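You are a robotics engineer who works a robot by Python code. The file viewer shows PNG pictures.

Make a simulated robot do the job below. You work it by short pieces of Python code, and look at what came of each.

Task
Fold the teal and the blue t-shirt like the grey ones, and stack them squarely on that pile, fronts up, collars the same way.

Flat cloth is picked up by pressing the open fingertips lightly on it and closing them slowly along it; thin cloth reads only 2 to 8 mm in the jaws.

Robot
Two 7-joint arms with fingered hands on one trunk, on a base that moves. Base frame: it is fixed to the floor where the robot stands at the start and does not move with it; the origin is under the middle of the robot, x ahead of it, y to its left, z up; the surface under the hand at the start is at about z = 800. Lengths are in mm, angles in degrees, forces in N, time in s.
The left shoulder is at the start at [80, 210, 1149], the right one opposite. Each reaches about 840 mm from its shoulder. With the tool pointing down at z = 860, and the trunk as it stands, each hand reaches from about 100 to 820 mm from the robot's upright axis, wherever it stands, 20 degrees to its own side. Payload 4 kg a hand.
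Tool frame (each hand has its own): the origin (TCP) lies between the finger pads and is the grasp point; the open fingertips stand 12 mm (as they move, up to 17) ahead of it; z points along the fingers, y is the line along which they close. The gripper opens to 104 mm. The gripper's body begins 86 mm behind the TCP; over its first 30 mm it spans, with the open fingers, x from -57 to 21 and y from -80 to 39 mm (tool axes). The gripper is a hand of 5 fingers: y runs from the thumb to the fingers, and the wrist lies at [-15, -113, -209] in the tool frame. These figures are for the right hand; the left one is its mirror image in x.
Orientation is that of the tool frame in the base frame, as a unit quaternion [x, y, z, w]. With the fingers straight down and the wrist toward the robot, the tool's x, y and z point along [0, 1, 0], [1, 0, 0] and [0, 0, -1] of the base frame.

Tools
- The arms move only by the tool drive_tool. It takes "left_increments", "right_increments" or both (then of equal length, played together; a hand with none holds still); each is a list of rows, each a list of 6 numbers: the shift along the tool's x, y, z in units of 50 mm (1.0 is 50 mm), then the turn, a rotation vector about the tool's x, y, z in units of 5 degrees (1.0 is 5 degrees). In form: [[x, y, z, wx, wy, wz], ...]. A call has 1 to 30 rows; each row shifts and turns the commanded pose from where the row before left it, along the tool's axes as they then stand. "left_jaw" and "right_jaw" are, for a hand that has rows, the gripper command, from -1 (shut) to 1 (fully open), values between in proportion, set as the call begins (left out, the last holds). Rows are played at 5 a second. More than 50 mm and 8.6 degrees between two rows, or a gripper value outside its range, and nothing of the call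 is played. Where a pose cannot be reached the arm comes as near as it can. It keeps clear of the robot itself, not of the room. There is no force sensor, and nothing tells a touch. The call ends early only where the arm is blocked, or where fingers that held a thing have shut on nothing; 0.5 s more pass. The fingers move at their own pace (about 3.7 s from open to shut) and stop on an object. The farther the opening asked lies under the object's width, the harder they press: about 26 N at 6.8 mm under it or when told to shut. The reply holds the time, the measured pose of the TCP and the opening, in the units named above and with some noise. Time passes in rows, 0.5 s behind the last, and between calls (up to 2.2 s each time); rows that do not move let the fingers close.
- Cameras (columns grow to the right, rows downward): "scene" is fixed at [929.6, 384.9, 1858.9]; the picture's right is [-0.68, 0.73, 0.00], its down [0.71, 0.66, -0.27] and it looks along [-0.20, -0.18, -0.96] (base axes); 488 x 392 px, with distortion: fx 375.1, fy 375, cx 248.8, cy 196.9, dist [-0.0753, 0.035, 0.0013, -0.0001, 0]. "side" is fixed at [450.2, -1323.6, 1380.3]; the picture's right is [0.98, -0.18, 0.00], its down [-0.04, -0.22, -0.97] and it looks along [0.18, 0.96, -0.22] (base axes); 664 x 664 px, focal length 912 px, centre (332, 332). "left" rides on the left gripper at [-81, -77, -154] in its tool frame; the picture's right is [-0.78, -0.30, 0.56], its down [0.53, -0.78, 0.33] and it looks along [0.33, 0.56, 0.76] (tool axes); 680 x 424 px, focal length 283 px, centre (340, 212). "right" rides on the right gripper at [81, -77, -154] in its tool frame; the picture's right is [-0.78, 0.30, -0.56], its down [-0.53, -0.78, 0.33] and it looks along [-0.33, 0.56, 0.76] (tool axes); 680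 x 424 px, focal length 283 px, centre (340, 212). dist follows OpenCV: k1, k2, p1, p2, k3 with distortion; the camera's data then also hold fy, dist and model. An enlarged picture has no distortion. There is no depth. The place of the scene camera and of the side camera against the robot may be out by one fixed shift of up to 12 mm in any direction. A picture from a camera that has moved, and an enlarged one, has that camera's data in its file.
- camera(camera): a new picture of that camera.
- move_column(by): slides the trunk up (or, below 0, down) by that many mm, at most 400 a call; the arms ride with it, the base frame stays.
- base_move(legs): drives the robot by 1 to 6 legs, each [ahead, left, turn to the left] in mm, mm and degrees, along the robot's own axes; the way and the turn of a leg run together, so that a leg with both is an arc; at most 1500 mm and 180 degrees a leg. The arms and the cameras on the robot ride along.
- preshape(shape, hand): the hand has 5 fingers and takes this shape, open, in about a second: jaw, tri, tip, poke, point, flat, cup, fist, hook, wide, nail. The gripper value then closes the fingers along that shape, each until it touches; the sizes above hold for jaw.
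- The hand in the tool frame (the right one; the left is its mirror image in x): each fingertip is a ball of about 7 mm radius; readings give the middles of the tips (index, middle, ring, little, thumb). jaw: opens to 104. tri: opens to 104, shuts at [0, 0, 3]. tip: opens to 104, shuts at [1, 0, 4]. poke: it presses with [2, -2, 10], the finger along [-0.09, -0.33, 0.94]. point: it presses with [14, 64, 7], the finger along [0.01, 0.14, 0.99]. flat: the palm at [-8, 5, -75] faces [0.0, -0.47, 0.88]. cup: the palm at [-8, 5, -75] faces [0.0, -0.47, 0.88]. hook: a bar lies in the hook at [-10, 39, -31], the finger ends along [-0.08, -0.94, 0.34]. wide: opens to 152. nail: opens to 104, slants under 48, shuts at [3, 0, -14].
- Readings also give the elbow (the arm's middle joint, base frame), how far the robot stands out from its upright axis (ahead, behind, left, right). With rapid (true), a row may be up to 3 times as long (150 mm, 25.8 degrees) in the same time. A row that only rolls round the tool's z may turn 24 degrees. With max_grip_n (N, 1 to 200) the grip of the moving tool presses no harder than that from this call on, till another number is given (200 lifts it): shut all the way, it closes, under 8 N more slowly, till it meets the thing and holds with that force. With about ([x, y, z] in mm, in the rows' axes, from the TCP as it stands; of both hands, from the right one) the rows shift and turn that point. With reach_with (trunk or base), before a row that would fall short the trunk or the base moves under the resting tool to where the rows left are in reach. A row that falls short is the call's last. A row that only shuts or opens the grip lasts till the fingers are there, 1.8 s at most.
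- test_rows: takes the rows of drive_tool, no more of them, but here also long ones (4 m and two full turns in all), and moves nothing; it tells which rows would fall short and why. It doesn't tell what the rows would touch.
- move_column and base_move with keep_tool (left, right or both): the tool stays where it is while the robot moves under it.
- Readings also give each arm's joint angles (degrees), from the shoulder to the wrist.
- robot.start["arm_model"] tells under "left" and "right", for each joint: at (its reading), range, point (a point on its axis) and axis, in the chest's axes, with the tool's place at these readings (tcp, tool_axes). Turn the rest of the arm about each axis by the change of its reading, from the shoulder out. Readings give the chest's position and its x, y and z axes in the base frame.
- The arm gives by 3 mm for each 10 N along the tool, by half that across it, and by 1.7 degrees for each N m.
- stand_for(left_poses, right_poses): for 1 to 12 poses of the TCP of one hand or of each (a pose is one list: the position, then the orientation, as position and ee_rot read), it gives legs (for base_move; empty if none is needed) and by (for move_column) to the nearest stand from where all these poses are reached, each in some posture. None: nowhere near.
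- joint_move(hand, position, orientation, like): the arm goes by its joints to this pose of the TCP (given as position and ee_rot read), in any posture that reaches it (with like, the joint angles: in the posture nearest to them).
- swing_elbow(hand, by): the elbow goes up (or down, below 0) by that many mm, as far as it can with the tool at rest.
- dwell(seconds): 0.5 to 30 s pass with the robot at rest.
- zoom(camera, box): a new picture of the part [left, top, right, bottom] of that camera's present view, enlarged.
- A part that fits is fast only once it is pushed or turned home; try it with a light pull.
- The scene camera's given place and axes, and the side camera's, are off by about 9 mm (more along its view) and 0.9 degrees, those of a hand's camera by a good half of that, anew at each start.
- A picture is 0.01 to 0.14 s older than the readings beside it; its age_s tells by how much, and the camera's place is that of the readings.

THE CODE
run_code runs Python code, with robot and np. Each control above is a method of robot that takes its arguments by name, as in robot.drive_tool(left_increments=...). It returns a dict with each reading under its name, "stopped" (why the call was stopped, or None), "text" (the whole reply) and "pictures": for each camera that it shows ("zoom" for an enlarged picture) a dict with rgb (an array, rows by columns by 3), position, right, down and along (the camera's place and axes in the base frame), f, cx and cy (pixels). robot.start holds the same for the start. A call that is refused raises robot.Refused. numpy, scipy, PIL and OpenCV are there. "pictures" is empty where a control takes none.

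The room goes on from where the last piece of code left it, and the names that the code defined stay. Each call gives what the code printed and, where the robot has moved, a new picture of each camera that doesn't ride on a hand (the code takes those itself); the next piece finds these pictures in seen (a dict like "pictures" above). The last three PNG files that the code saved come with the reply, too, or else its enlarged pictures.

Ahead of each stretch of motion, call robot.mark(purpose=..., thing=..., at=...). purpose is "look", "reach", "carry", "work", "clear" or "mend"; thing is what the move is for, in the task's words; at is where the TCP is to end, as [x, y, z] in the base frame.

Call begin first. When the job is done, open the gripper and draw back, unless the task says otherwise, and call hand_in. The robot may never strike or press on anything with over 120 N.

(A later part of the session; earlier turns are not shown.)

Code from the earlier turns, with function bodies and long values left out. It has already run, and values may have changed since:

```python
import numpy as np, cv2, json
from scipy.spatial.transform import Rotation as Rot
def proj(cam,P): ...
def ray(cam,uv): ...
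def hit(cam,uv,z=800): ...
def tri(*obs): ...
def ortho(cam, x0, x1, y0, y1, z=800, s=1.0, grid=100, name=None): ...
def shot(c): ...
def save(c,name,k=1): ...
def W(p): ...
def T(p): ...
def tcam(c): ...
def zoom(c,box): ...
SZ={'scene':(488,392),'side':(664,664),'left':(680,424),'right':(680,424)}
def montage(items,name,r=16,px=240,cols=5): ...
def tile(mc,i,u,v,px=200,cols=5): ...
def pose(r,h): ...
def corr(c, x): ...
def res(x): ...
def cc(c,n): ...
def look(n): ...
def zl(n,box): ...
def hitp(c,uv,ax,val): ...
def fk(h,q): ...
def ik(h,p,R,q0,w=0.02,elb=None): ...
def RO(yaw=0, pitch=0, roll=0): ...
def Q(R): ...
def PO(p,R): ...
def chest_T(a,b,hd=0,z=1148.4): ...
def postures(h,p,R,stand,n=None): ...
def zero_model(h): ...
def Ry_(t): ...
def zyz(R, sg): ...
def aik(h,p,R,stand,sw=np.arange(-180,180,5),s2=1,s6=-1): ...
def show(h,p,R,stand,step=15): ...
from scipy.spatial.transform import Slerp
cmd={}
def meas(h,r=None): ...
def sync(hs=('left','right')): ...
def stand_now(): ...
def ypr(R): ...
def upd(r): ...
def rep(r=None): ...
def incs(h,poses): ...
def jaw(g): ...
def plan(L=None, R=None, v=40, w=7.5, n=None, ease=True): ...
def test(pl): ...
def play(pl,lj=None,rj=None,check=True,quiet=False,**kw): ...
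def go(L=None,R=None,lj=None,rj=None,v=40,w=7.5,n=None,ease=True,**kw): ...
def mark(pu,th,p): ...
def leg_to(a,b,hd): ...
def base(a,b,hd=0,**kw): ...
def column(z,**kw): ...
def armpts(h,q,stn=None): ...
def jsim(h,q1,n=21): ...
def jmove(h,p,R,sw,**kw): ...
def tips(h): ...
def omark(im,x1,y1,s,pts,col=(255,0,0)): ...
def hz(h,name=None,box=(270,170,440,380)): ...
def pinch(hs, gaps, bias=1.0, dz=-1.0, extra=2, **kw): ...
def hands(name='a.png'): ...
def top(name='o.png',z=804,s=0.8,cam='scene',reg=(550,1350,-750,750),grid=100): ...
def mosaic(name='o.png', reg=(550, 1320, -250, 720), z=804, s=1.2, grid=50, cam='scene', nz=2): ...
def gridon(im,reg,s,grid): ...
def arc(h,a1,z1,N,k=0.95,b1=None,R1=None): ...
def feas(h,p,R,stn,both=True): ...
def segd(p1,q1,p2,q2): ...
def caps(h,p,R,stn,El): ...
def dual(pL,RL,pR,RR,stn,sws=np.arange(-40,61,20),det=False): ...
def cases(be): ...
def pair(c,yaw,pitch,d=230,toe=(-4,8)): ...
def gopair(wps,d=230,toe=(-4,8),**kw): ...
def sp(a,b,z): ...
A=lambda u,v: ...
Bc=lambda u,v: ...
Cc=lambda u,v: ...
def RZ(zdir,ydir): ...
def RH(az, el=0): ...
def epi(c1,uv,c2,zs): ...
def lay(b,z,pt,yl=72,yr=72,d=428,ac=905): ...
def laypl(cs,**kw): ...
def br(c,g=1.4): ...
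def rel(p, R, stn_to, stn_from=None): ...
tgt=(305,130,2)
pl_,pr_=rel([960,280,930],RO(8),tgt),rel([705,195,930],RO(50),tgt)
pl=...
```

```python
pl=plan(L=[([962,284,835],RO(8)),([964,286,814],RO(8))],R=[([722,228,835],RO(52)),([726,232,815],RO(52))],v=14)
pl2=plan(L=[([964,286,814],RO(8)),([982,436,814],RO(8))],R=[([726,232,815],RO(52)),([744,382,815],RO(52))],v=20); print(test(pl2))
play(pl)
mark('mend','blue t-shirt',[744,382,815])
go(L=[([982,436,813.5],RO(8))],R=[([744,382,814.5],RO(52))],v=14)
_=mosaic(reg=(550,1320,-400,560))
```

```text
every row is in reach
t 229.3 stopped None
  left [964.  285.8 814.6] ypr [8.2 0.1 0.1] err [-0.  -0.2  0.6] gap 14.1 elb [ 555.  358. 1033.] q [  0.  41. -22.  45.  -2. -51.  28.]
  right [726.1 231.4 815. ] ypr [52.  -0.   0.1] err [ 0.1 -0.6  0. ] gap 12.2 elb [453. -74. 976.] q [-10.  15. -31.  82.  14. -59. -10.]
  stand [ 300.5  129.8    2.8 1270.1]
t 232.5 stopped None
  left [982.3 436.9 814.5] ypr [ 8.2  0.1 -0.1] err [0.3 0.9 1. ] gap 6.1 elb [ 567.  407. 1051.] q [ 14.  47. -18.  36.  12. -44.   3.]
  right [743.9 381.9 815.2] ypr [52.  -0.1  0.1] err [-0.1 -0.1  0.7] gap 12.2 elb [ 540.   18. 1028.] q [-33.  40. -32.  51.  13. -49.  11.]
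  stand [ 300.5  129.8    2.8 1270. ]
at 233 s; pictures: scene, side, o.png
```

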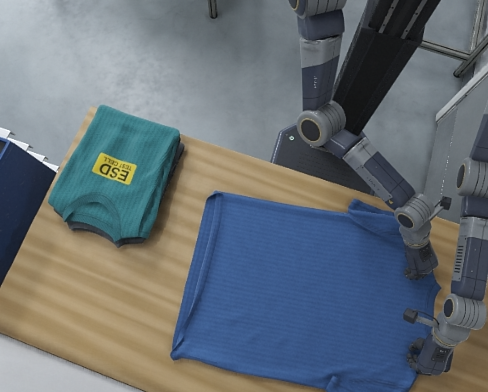

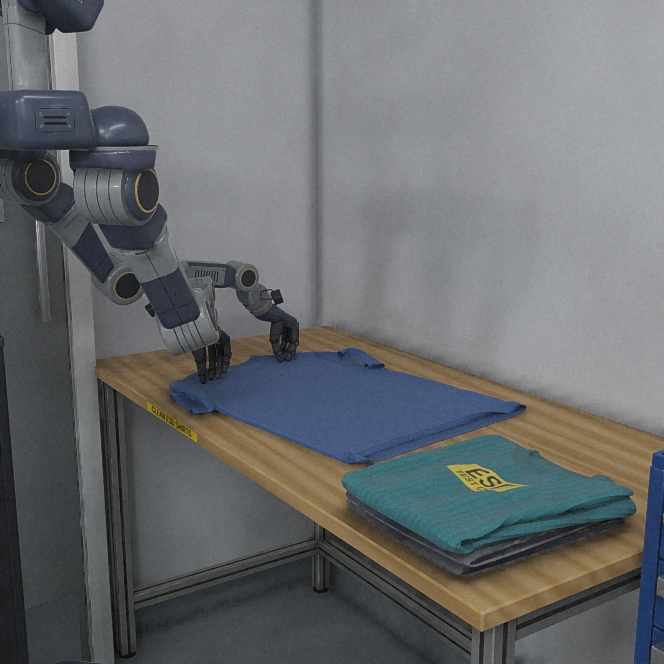

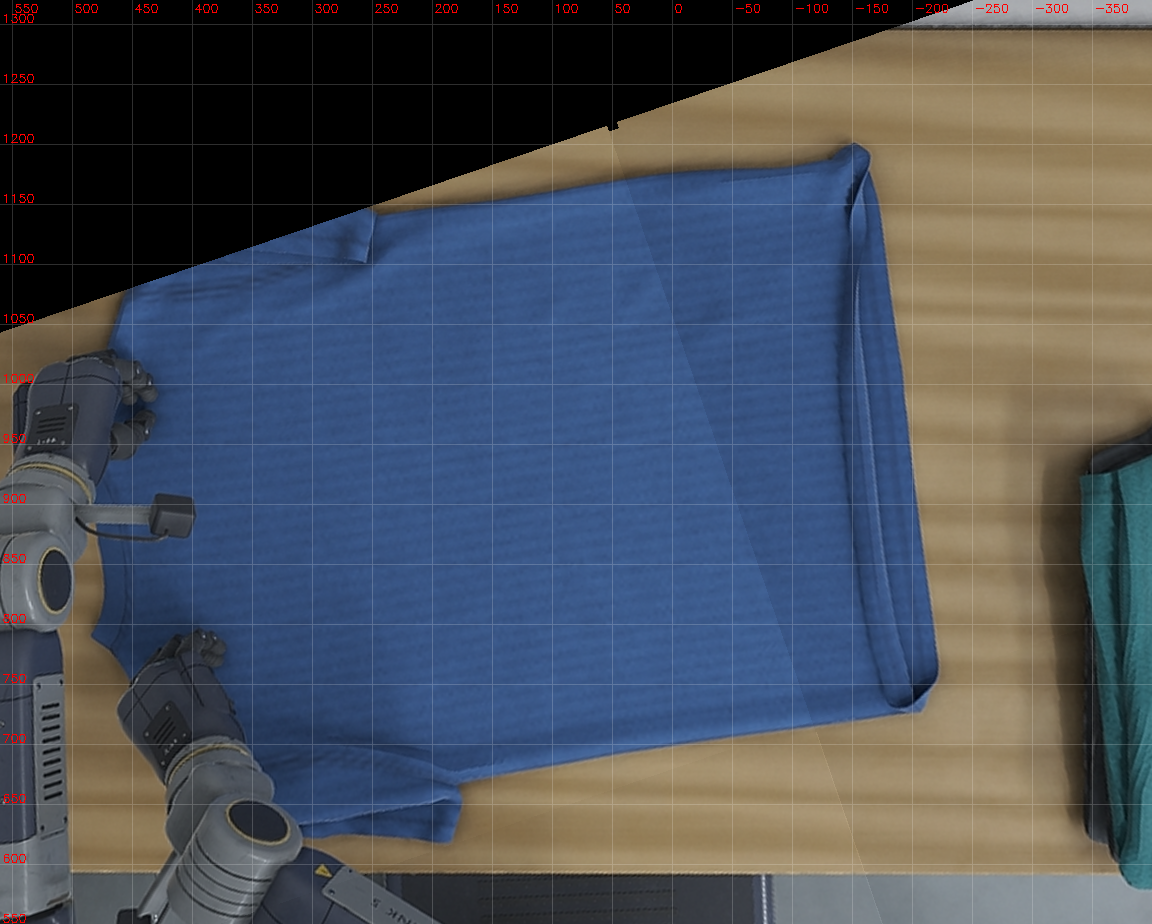

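```python
mark('reach','blue t-shirt',[745,-175,815])
pl=plan(L=[([980,437,850],RO(8)),([850,400,900],RO(8)),([650,330,880],RO(8))],R=[([744,378,850],RO(50)),([735,100,900],RO(30)),([742,-175,860],RO(8))],v=42); print(test(pl))
play(pl,lj=40,rj=38)
_=mosaic(reg=(550,1320,-400,560))
Lc=look('left');Rc=look('right')
a=omark(ortho(Lc,560,780,150,420,z=806,s=2.2,grid=50),780,420,2.2,tips('left'))
b=omark(ortho(Rc,650,870,-260,-60,z=806,s=2.2,grid=50),870,-60,2.2,tips('right'))
save(np.clip(np.hstack([a,b])*1.4,0,255).astype(np.uint8),'a.png')
save(br(zl('left',[250,150,640,424])),'b.png',1.5)
```

```text
every row is in reach
t 237.1 stopped None
  left [649.9 329.6 880.2] ypr [ 8.2 -0.1  0.1] err [-0.1 -0.4  0.2] gap 39.1 elb [ 250.  292. 1000.] q [ 23. -22. -22. 125. -10. -67.   2.]
  right [ 740.8 -175.4  859.8] ypr [8.2 0.1 0.1] err [-1.2 -0.4 -0.2] gap 37.6 elb [380. -71. 970.] q [ 24.   1.   7. 104.  22. -75. -36.]
  stand [ 300.5  129.8    2.8 1269.8]
at 237 s; pictures: scene, side, o.png, a.png, b.png
```

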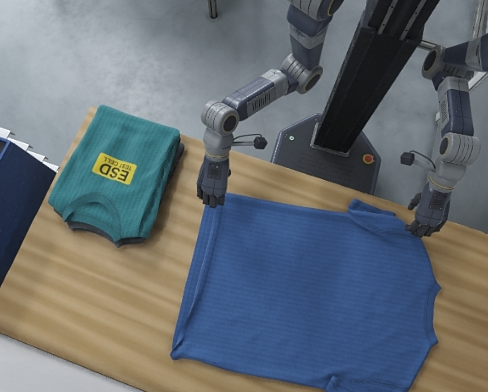

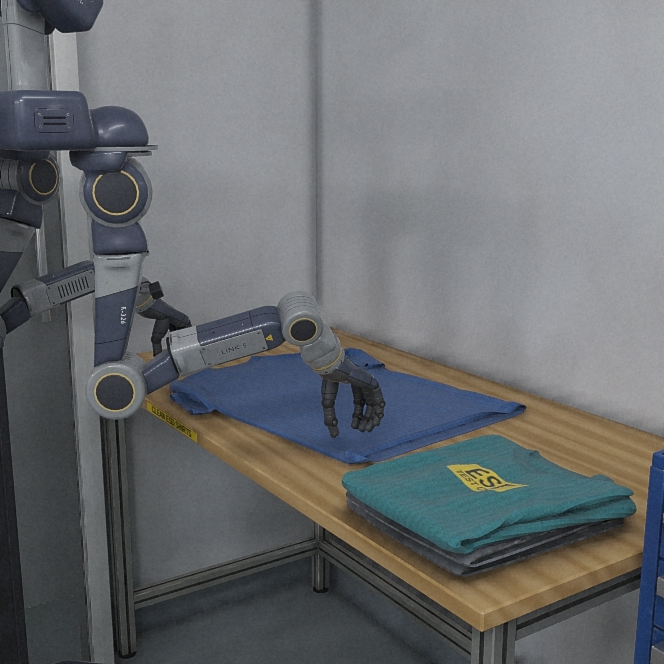

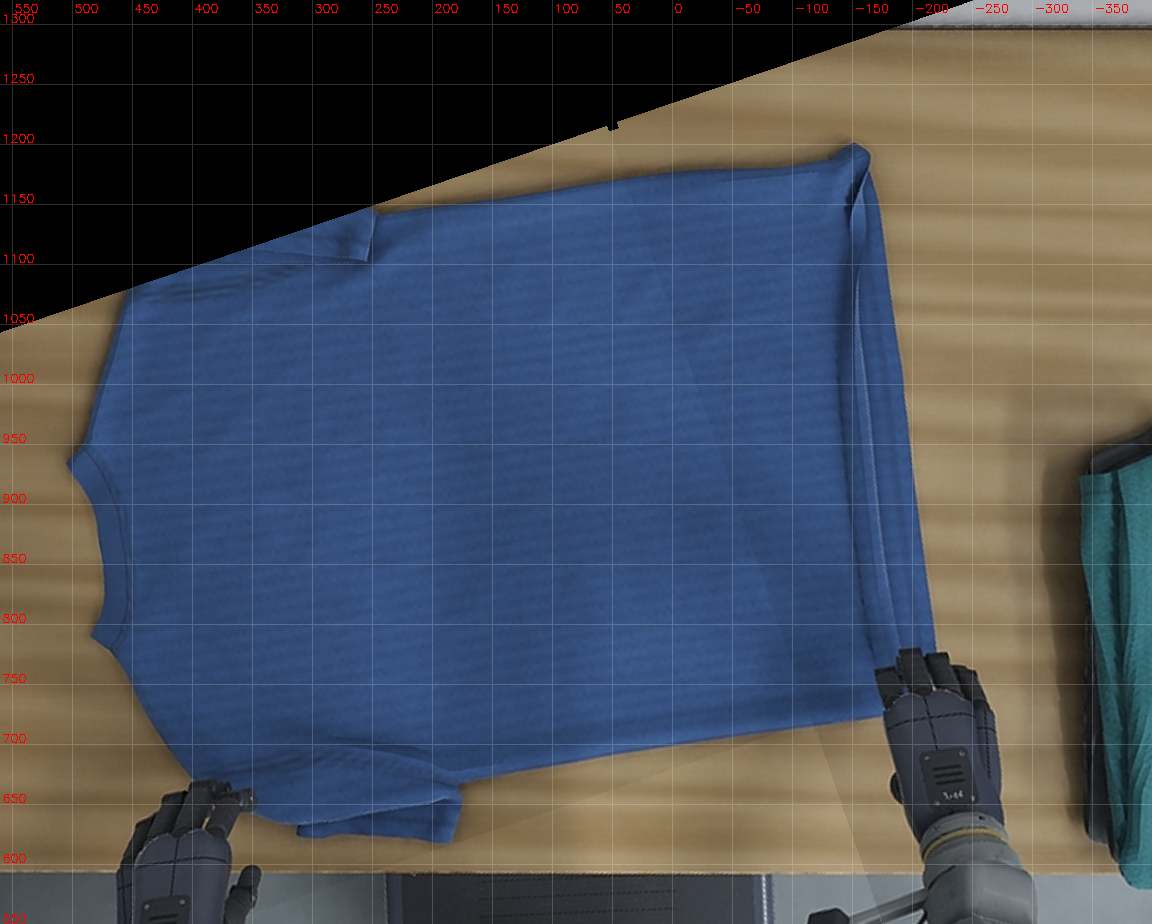

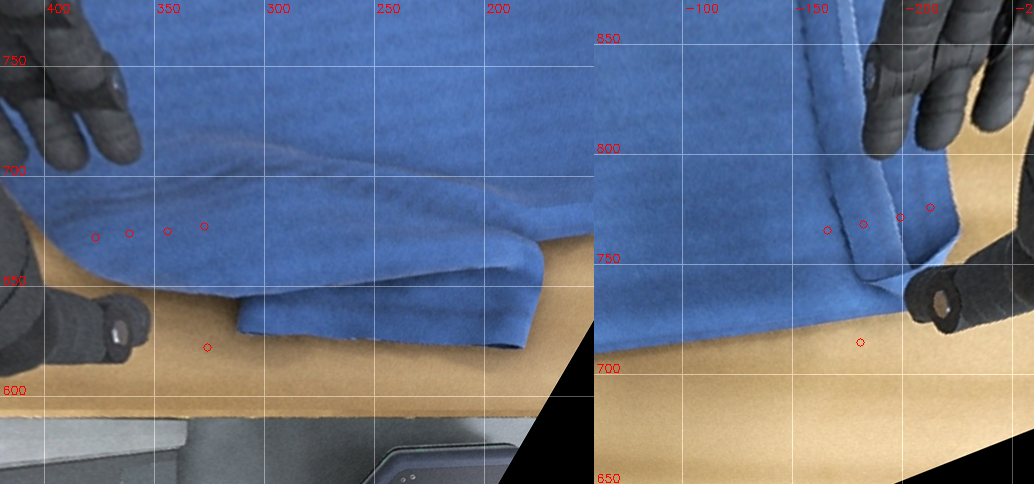

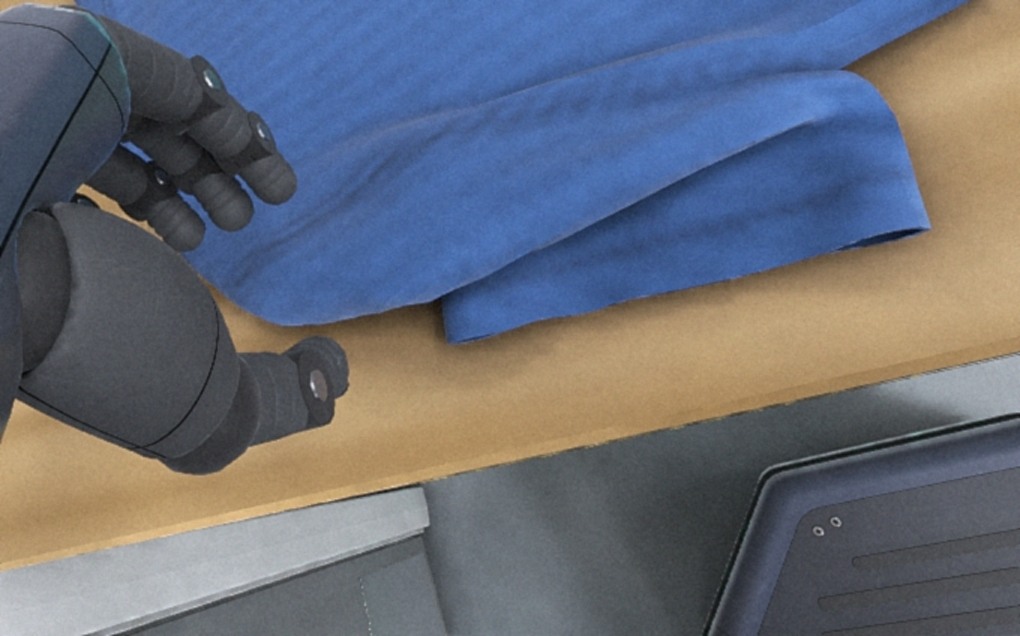

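```python
mark('reach','blue t-shirt',[622,275,813])
go(L=[([618,274,845],RO(2)),([614,273,814],RO(2,-2))],lj=32,v=16)
print(tips('left'))
go(L=[([578,271,813.5],RO(2,-2)),([584,273,830],RO(2,-1)),([618,277,832],RO(4,0))],v=10)
Lc=look('left')
a=omark(ortho(Lc,540,760,150,420,z=806,s=3,grid=50),760,420,3,tips('left'))
save(np.clip(a*1.4,0,255).astype(np.uint8),'a.png')
save(br(zl('left',[250,150,640,424])),'b.png',1.5)
```

```text
t 239.4 stopped None
  left [613.8 272.4 815.2] ypr [ 1.8 -1.7  0.1] err [-0.2 -0.6  1.2] gap 32.5 elb [ 204.  291. 1025.] q [ 17. -32. -25. 116. -16. -52.   5.]
  right [ 740.6 -175.5  860. ] ypr [8.2 0.1 0.1] err [-1.4 -0.5  0. ] gap 37.6 elb [380. -71. 970.] q [ 24.   2.   7. 104.  22. -75. -36.]
  stand [ 300.5  129.8    2.8 1269.8]
[[636.7 267.2 810.3]
 [635.9 283.6 811.9]
 [636.5 300.  814.6]
 [639.  316.3 826.8]
 [590.  270.7 812.9]]
t 242.1 stopped None
  left [618.2 276.7 832.4] ypr [ 3.8 -0.2  0.1] err [ 0.2 -0.3  0.4] gap 31.9 elb [ 203.  288. 1026.] q [ 18. -32. -26. 119. -18. -53.   7.]
  right [ 740.7 -175.4  860. ] ypr [8.2 0.1 0.1] err [-1.3 -0.4  0. ] gap 37.6 elb [380. -71. 970.] q [ 24.   2.   7. 104.  22. -75. -36.]
  stand [ 300.5  129.8    2.8 1269.8]
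at 242 s; pictures: scene, side, a.png, b.png
```

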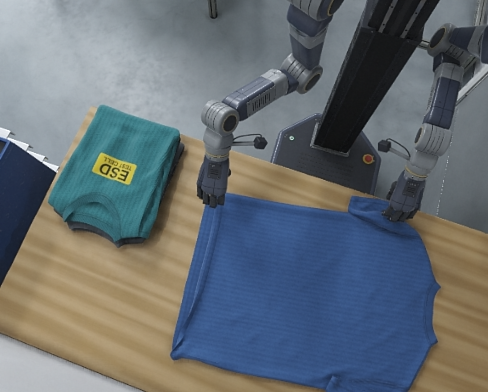

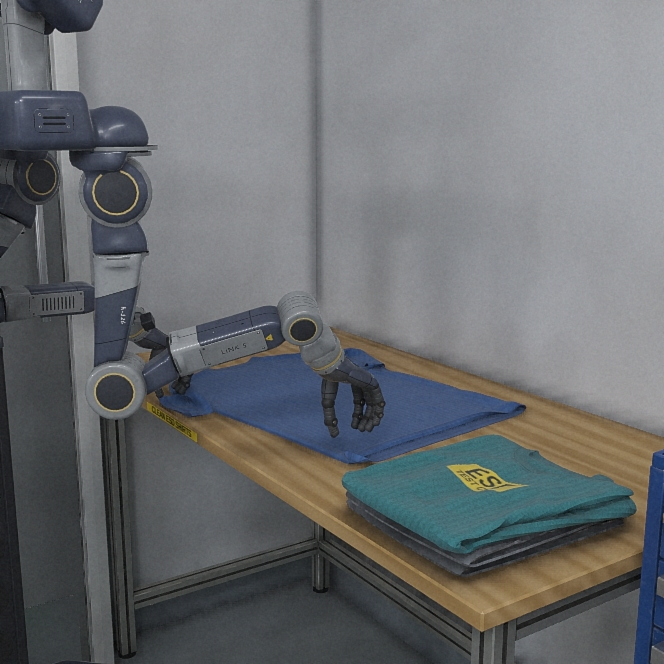

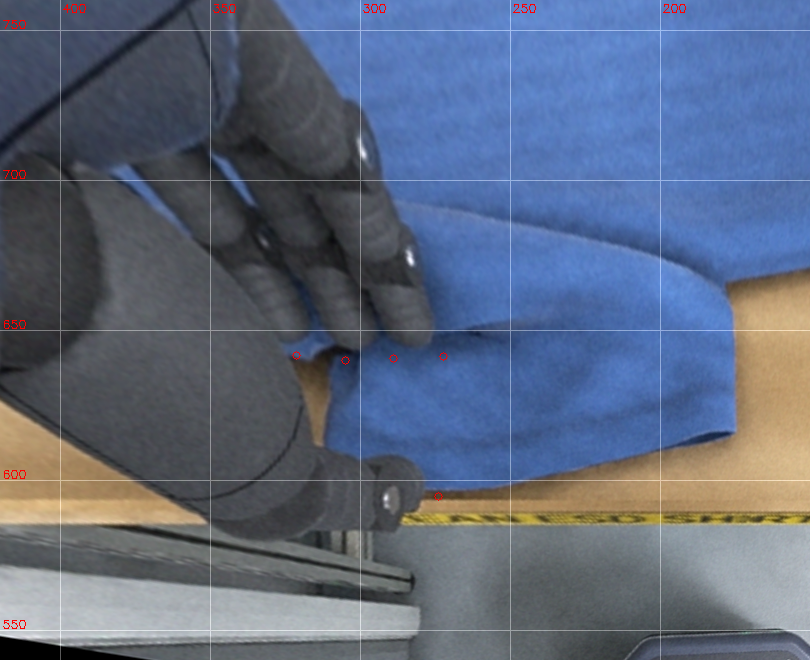

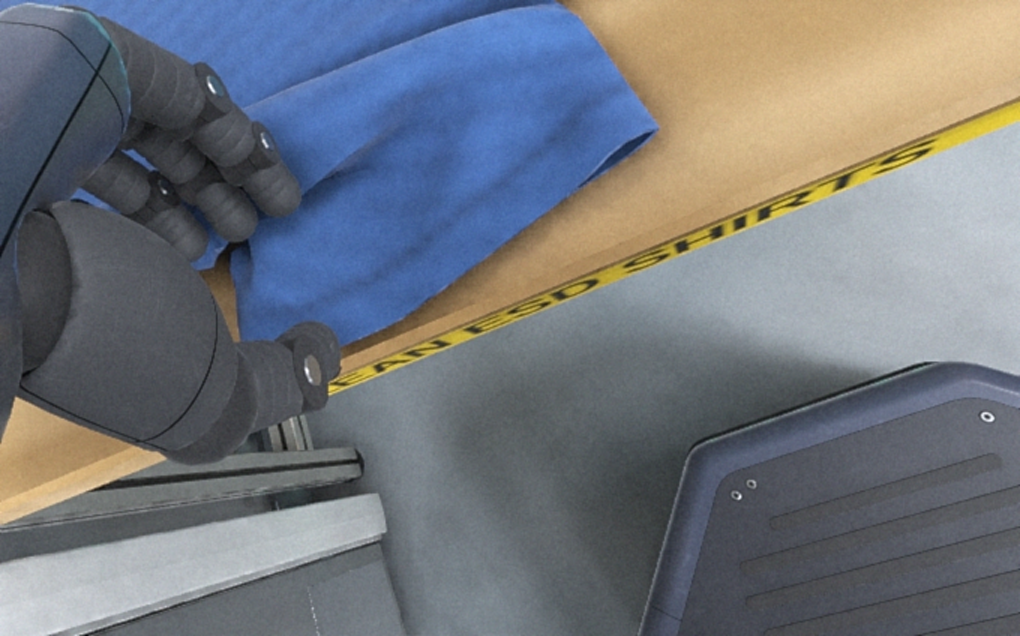

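```python
go(L=[([617,281,824],RO(0,0)),([617,283,812.5],RO(0,0))],R=[([748,-178,826],RO(8)),([749,-178,813],RO(8))],lj=28,v=12)
mark('work','blue t-shirt',[765,-176,812])
pinch(['left','right'],[30,38],bias={'left':0.5,'right':1.0})
a=hz('left');b=hz('right');save(np.hstack([br(a),br(b)]),'a.png')
_=mosaic(reg=(550,1320,-400,560))
```

```text
t 243.7 stopped None
  left [617.2 282.3 815.7] ypr [ 0.   0.2 -0. ] err [ 0.2 -0.7  3.2] gap 28.3 elb [ 202.  295. 1026.] q [ 15. -32. -20. 116. -11. -49.   0.]
  right [ 747.6 -178.6  814.1] ypr [8.2 0.3 0. ] err [-1.4 -0.6  1.1] gap 37.8 elb [375. -70. 970.] q [ 24.   0.   7.  96.  23. -67. -40.]
  stand [ 300.5  129.7    2.8 1270. ]
t 246.0 stopped None
  left [623.3 283.  814.6] ypr [ 0.   0.2 -0.1] err [0.3 0.  3.1] gap 0.0 elb [ 208.  297. 1022.] q [ 15. -31. -20. 116. -10. -49.   1.]
  right [ 764.1 -175.5  814.9] ypr [ 8.2  0.4 -0. ] err [-0.8  0.3  2.9] gap 0.0 elb [388. -75. 969.] q [ 23.   3.   6.  94.  22. -66. -38.]
  stand [ 300.5  129.8    2.8 1269.9]
at 246 s; pictures: scene, side, a.png, o.png
```

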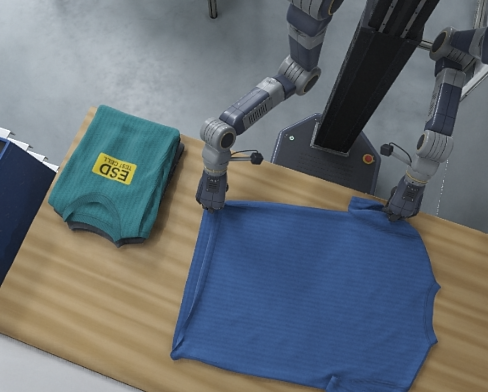

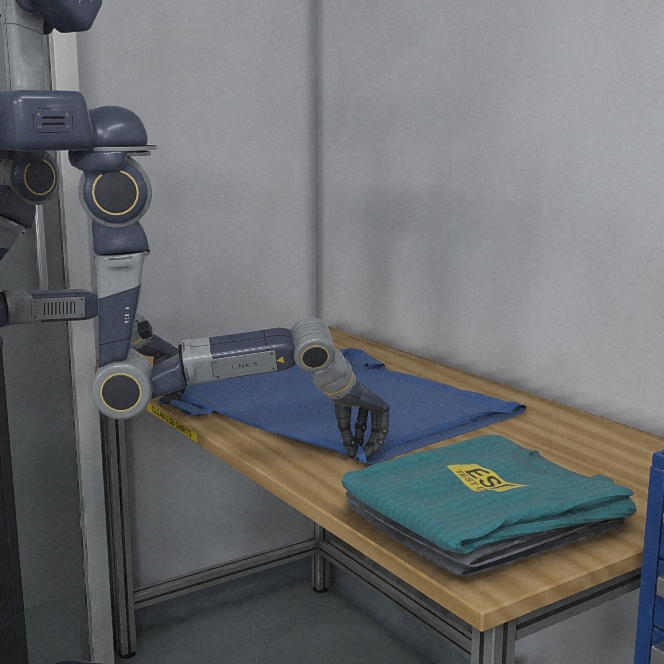

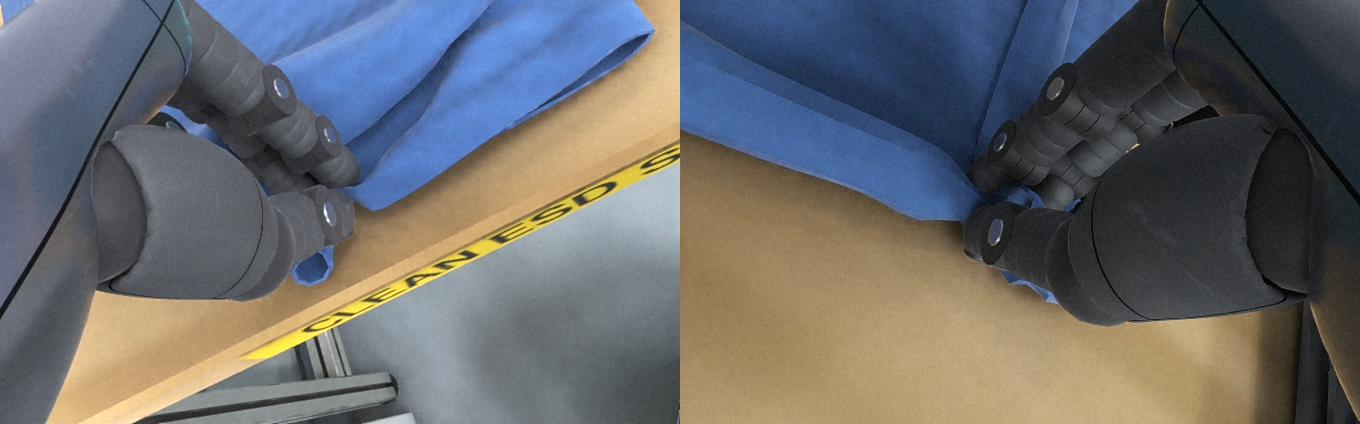

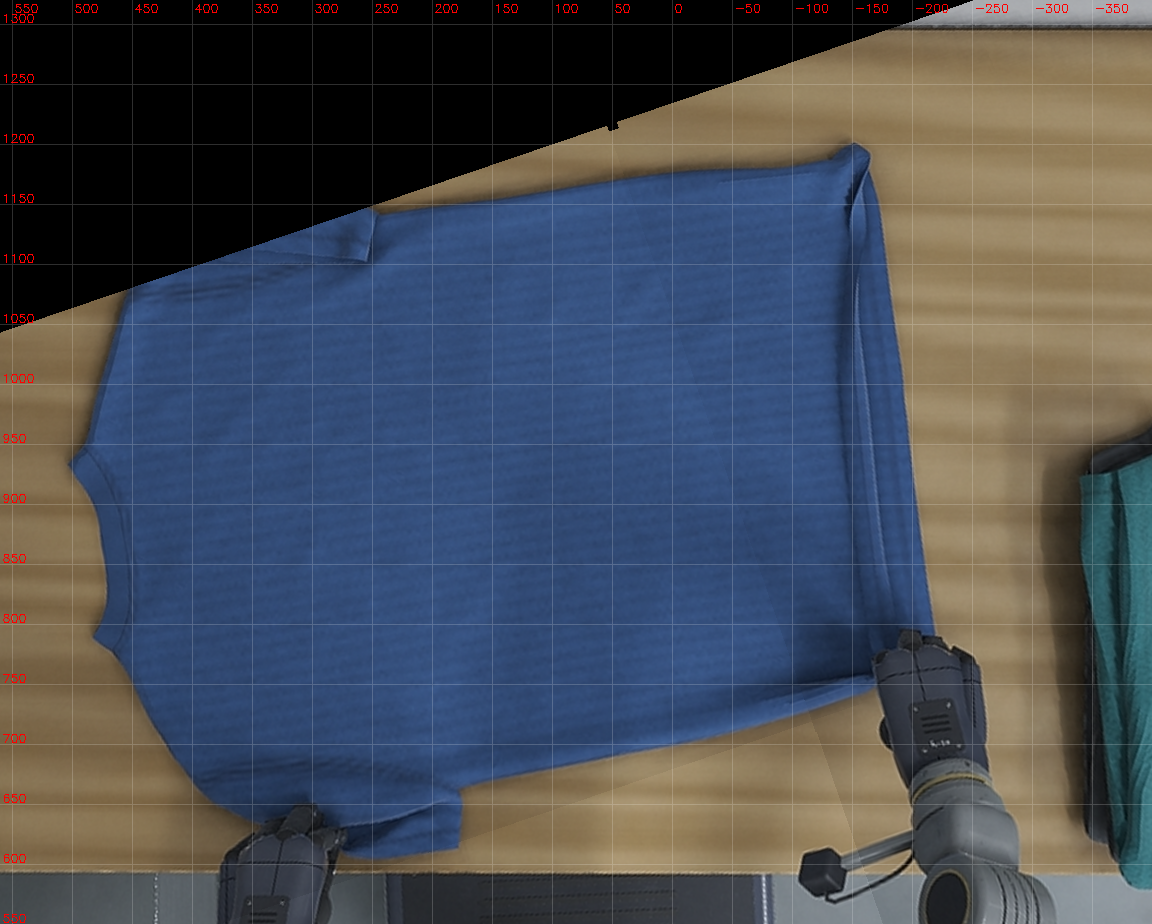

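```python
SO=np.array([902,212.]);SA=8.2
def SF(a,b,z): t=np.radians(SA); return np.array([SO[0]+a*np.cos(t)-b*np.sin(t),SO[1]+a*np.sin(t)+b*np.cos(t),z])
def toS(p): t=np.radians(SA); d=np.array(p[:2])-SO; return np.array([d[0]*np.cos(t)+d[1]*np.sin(t),-d[0]*np.sin(t)+d[1]*np.cos(t)])
def sarc(h,af,r1,aend,bend,zend,R1,N=22,k=0.96,grow=55):
    p,R=cmd[h]; a0,b0=toS(p); sg=np.sign(af-a0); r0=abs(af-a0); sl=Slerp([0,1],Rot.from_matrix([R,R1])); out=[]
    for i in range(1,N+1):
        s=i/N; s=0.5*s+0.5*(3*s*s-2*s**3); th=np.pi*s; g=min(1,np.degrees(th)/grow); g=g*(2-g)
        r=r0+(r1-r0)*g; u=(1-np.cos(th))/2
        a=af-sg*r*np.cos(th)+(aend-(af+sg*r1))*u**2
        out.append((SF(a,b0+(bend-b0)*u,p[2]+(zend-p[2])*u+k*r*np.sin(th)),sl(s).as_matrix()))
    return out
print(toS(cmd['left'][0]),toS(cmd['right'][0]))
pl={'left':sarc('left',-137,186,38,104,828,RO(-10,-12),N=24),'right':sarc('right',-137,55,-88,-364,823,RO(8,-22),N=24)}
print(test(pl)); mark('work','blue t-shirt',pl['left'][-1][0])
play(pl)
a=hz('left');b=hz('right');save(np.hstack([br(a),br(b)]),'a.png')
def smap(name='o.png',reg=(-330,330,-470,400),z=806,s=1.3,nz=2,g=1.3,cam='scene'):
    t=np.radians(SA); Rs=np.array([[np.cos(t),-np.sin(t),0],[np.sin(t),np.cos(t),0],[0,0,1]]); w,h=SZ[cam]; out=None
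    for i in range(nz+1):
        for j in range(nz+1):
            l=w/nz*(i/nz)*(nz-1); tt=h/nz*(j/nz)*(nz-1); c=zl(cam,[l,tt,l+w/nz,tt+h/nz])
            c['position']=(c['position']-np.r_[SO,0])@Rs
            for k in('right','down','along'): c[k]=c[k]@Rs
            im=ortho(c,*reg,z=z,s=s,grid=0); c2=dict(c); m=np.zeros(c['rgb'].shape,np.uint8); m[3:-3,3:-3]=255; c2['rgb']=m
            mk=ortho(c2,*reg,z=z,s=s,grid=0)[...,0]>250
            if out is None: out=np.zeros_like(im)
            out[mk]=im[mk]
    save(gridon(np.clip(out*g,0,255).astype(np.uint8),reg,s,50),name)
smap()
```

```text
[-266.   110.1] [-191.1 -364.2]
every row is in reach
t 251.3 stopped None
  left [925.1 320.1 827.6] ypr [ -9.8 -11.9  -0.2] err [ 0.3 -0.2 -0.4] gap 0.0 elb [ 561.  391. 1042.] q [ 10.  44. -26.  48.  19. -64.  -3.]
  right [ 865.8 -162.   823.3] ypr [  8.1 -21.9   0.1] err [-1.1 -1.2  0.3] gap 0.0 elb [ 546. -119. 1017.] q [ 17.  36.  -3.  58.   7. -80. -20.]
  stand [ 300.5  129.8    2.8 1270.4]
at 254 s; pictures: scene, side, a.png, o.png
```

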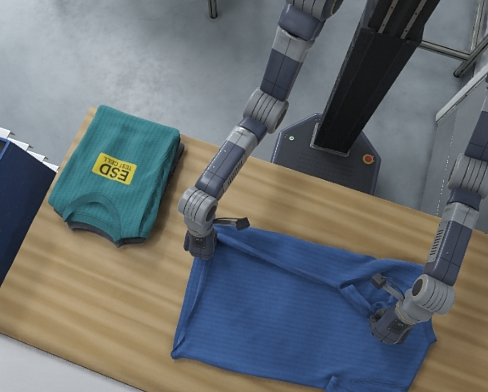

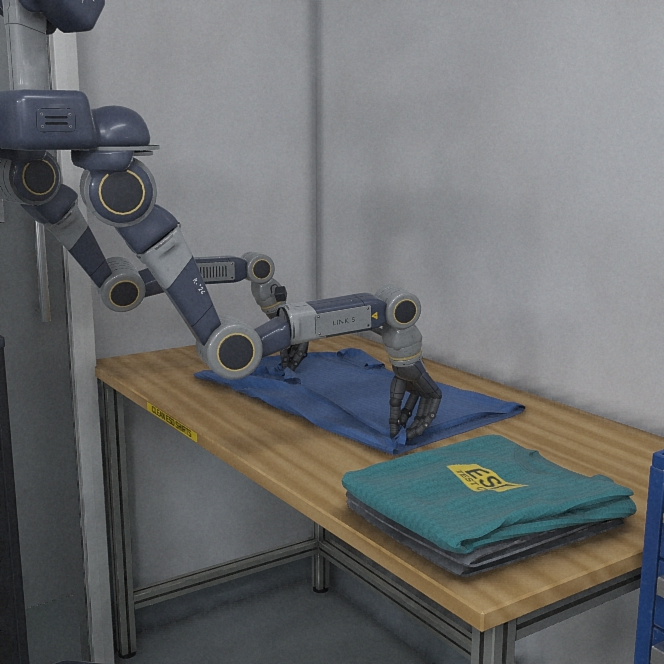

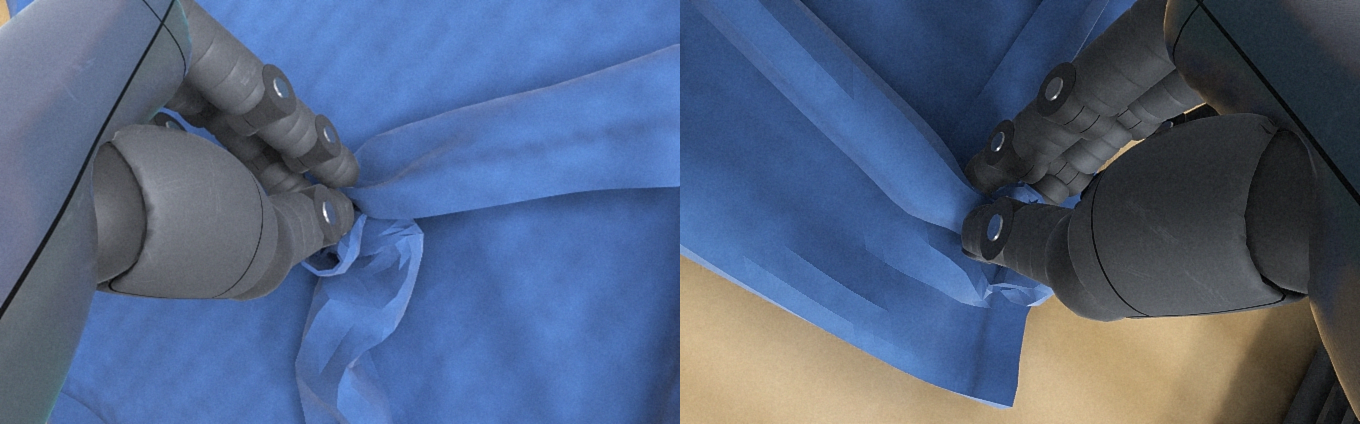

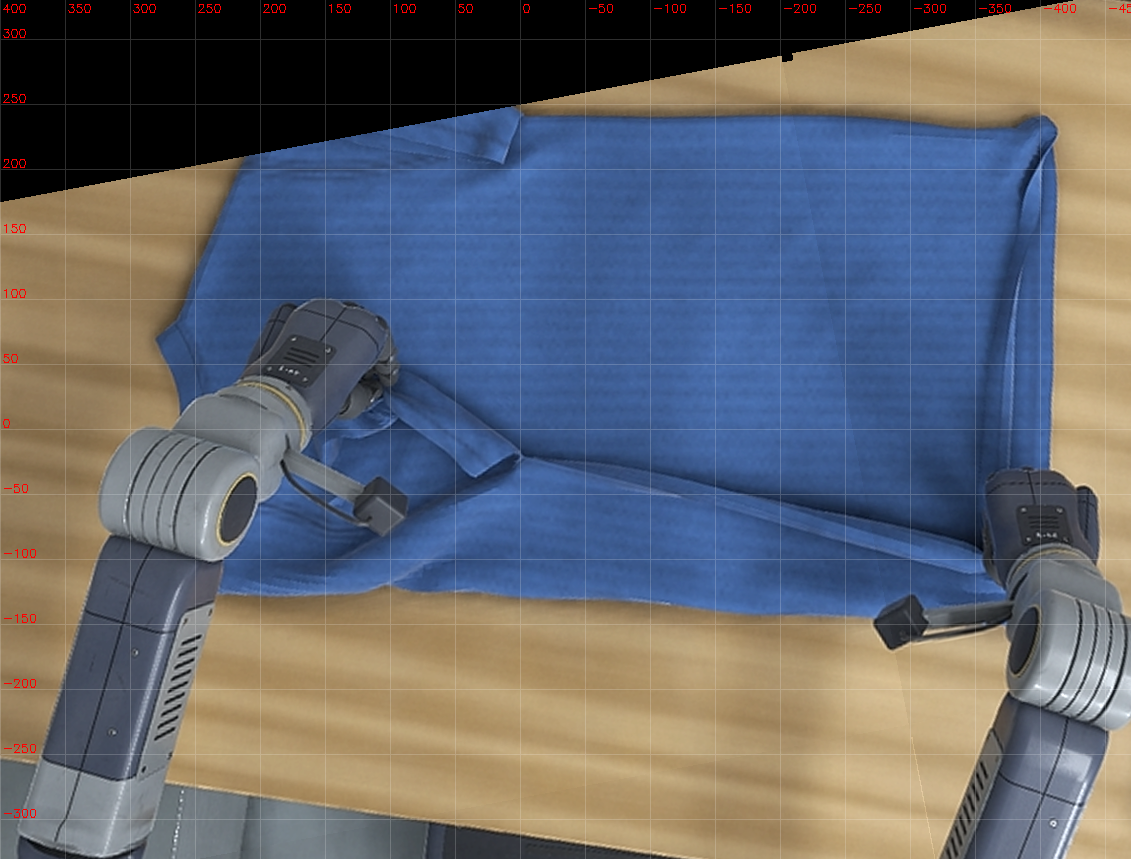

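```python
go(R=[(SF(-76,-364,824),RO(8,-18))],v=6)
mark('clear','blue t-shirt',SF(110,130,880))
pl=plan(L=[(SF(52,110,830),RO(-12,-6)),(SF(78,122,827),RO(-15,3)),(SF(104,134,825),RO(-15,7)),(SF(110,130,880),RO(-5,10))],
        R=[(SF(-62,-366,826),RO(8,-8)),(SF(-35,-368,824),RO(8,3)),(SF(-6,-370,823),RO(8,7)),(SF(5,-368,878),RO(8,5))],v=8,w=4,n=19)
print(test(pl)); play(pl,lj=34,rj=34)
smap()
save(br(zl('side',[180,320,480,480])),'b.png',1.4)
```

```text
t 257.7 stopped None
  left [924.8 320.2 827.7] ypr [ -9.8 -11.9  -0.2] err [ 0.  -0.1 -0.3] gap 0.0 elb [ 560.  392. 1042.] q [ 10.  44. -26.  49.  19. -64.  -3.]
  right [ 877.2 -160.1  824. ] ypr [  8.  -18.3   0.1] err [-1.4 -1.   0. ] gap 0.0 elb [ 544. -118. 1015.] q [ 17.  36.  -2.  59.   8. -77. -21.]
  stand [ 300.5  129.8    2.8 1270.4]
every row is in reach
t 262.3 stopped None
  left [992.1 356.3 879.4] ypr [-5.   9.7  0.1] err [-0.2 -0.1 -0.6] gap 34.2 elb [ 545.  398. 1032.] q [ 13.  41. -21.  54.  17. -47.  -5.]
  right [ 958.8 -152.8  878.3] ypr [7.9 5.  0. ] err [-0.6 -1.3  0.3] gap 33.2 elb [ 542. -116. 1014.] q [ 16.  35.   0.  63.  17. -60. -25.]
  stand [ 300.5  129.8    2.8 1270.4]
at 262 s; pictures: scene, side, o.png, b.png
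```

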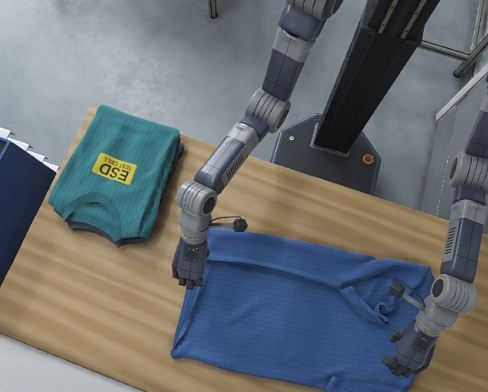

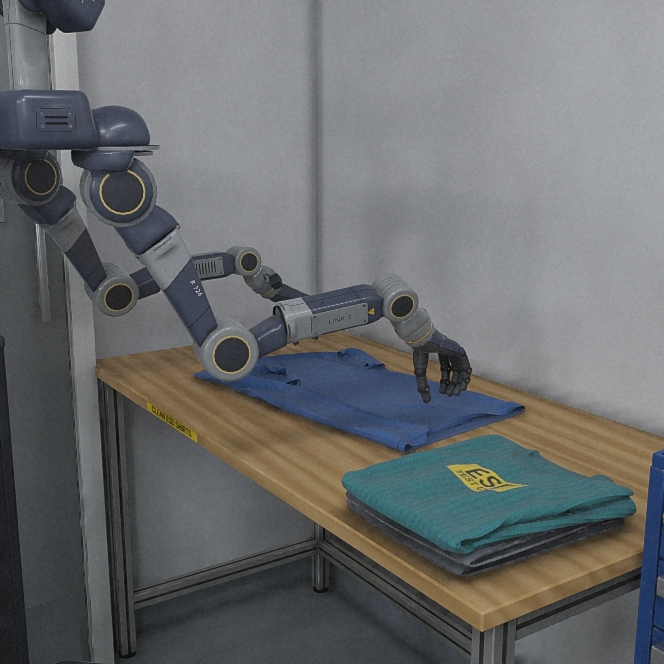

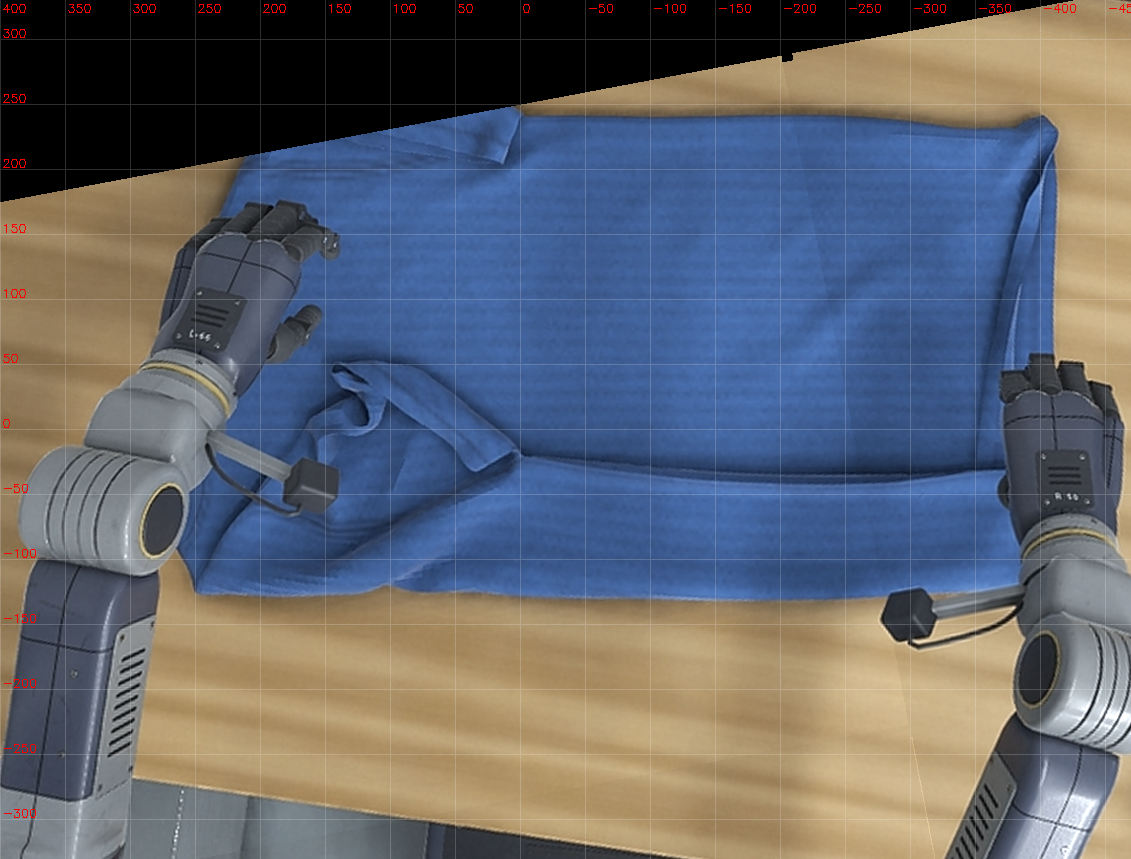

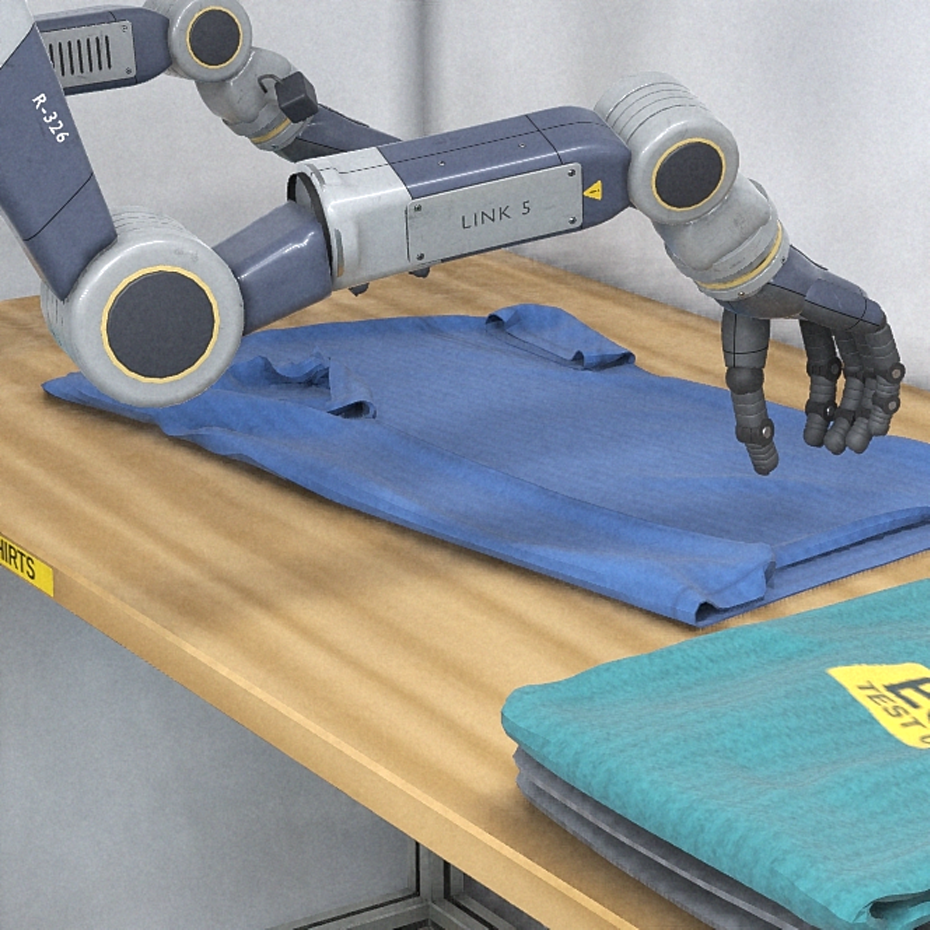

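```python
mark('reach','blue t-shirt',[1160,380,830])
base(480,125,3)
def scam(c):
    t=np.radians(SA); Rs=np.array([[np.cos(t),-np.sin(t),0],[np.sin(t),np.cos(t),0],[0,0,1]]); c=dict(c); c['position']=(c['position']-np.r_[SO,0])@Rs
    for k in('right','down','along'): c[k]=c[k]@Rs
    return c
def handmap(h,reg,z=808,s=2.2):
    return np.clip(omark(ortho(scam(look(h)),*reg,z=z,s=s,grid=50),reg[1],reg[3],s,[toS(t) for t in tips(h)])*1.4,0,255).astype(np.uint8)
save(np.hstack([handmap('left',(130,370,-30,260),z=812),handmap('right',(130,370,-450,-250))]),'a.png')
save(br(zl('side',[310,320,410,400])),'b.png',1.3)
```

```text
t 264.6 stopped None
  left [1171.   353.   879.6] ypr [-4.9  9.7  0.2] err [0. 0. 0.] gap 34.2 elb [ 724.  393. 1032.] q [ 13.  41. -21.  54.  17. -47.  -5.]
  right [1138.8 -155.8  878.3] ypr [8. 5. 0.] err [0. 0. 0.] gap 33.2 elb [ 722. -120. 1014.] q [ 16.  35.   0.  64.  17. -60. -25.]
  stand [ 482.1  124.     2.9 1270.4]
at 265 s; pictures: scene, side, a.png, b.png
```

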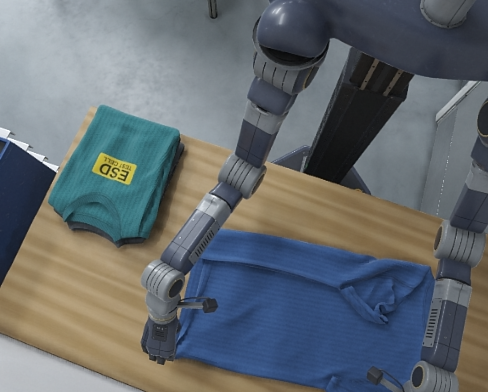

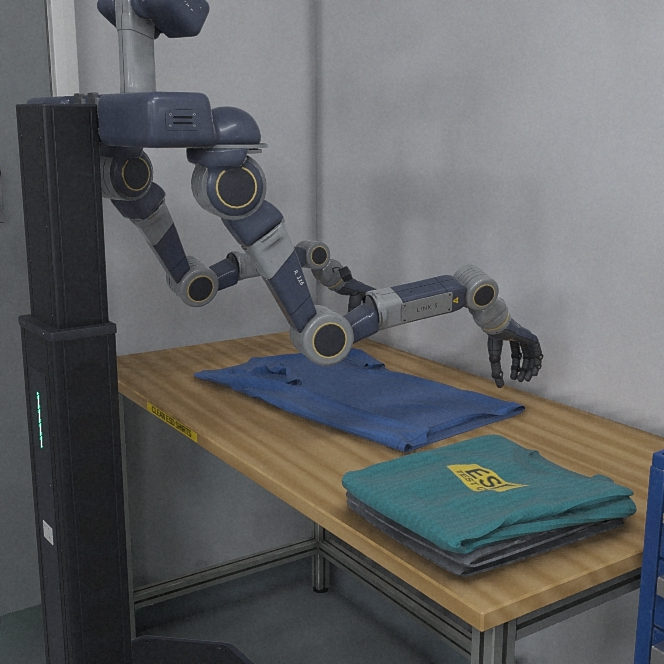

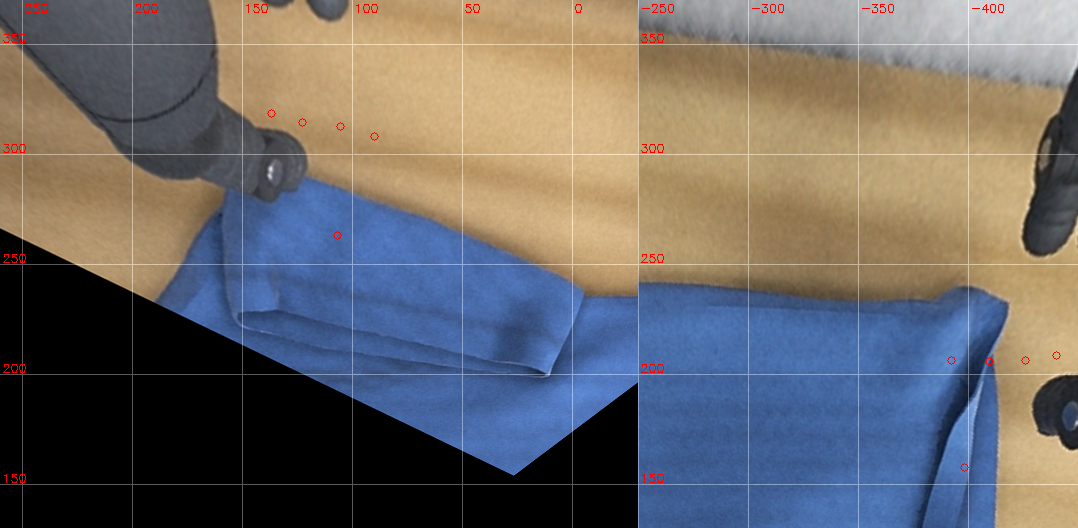

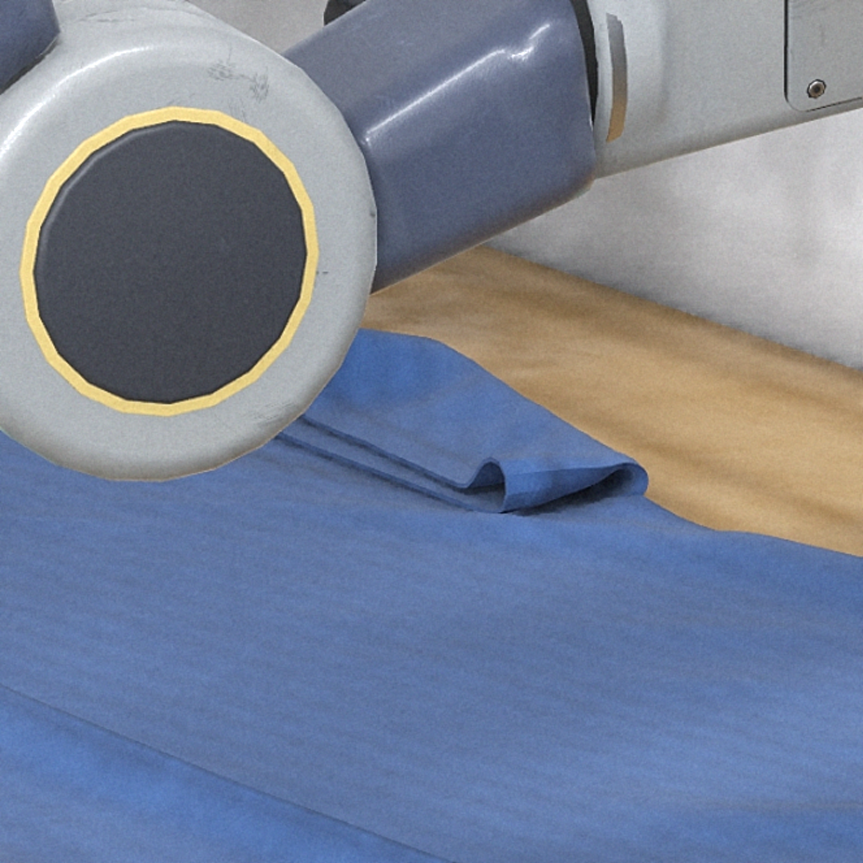

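```python
go(L=[(SF(272,128,835),RO(-5,-2)),(SF(272,128,813.5),RO(-5,-2))],R=[(SF(214,-378,832),RO(8)),(SF(214,-378,813),RO(8))],lj=36,rj=36,v=14)
mark('work','blue t-shirt',SF(200,-378,812))
pinch(['left','right'],[37,37],bias=-1.0)
a=hz('left');b=hz('right');save(np.hstack([br(a),br(b)]),'a.png')
print(toS(cmd['left'][0]),toS(cmd['right'][0]))
smap()
```

```text
t 266.6 stopped None
  left [1153.9  377.4  815.8] ypr [-5. -2. -0.] err [ 0.9 -0.1  2.3] gap 36.1 elb [ 747.  395. 1051.] q [ 12.  47. -21.  38.  21. -48. -10.]
  right [1168.  -131.9  813.9] ypr [ 8.2  0.1 -0.2] err [ 0.3 -0.3  0.9] gap 34.6 elb [ 758. -116. 1038.] q [ 12.  43.  -1.  41.  14. -48. -23.]
  stand [ 482.   123.9    2.9 1270.5]
t 268.9 stopped None
  left [1138.8  378.4  816.3] ypr [-5.  -1.8 -0. ] err [ 1.2 -0.4  3.8] gap 0.0 elb [ 731.  398. 1038.] q [ 14.  43. -21.  44.  19. -50.  -9.]
  right [1152.8 -133.5  814.3] ypr [ 8.2  0.2 -0.1] err [0.4 0.3 2.3] gap 0.0 elb [ 743. -115. 1027.] q [ 13.  40.  -1.  46.  14. -51. -23.]
  stand [ 482.   123.9    2.9 1270.4]
[256.9 131.5] [ 198.5 -377.9]
at 269 s; pictures: scene, side, a.png, o.png
```

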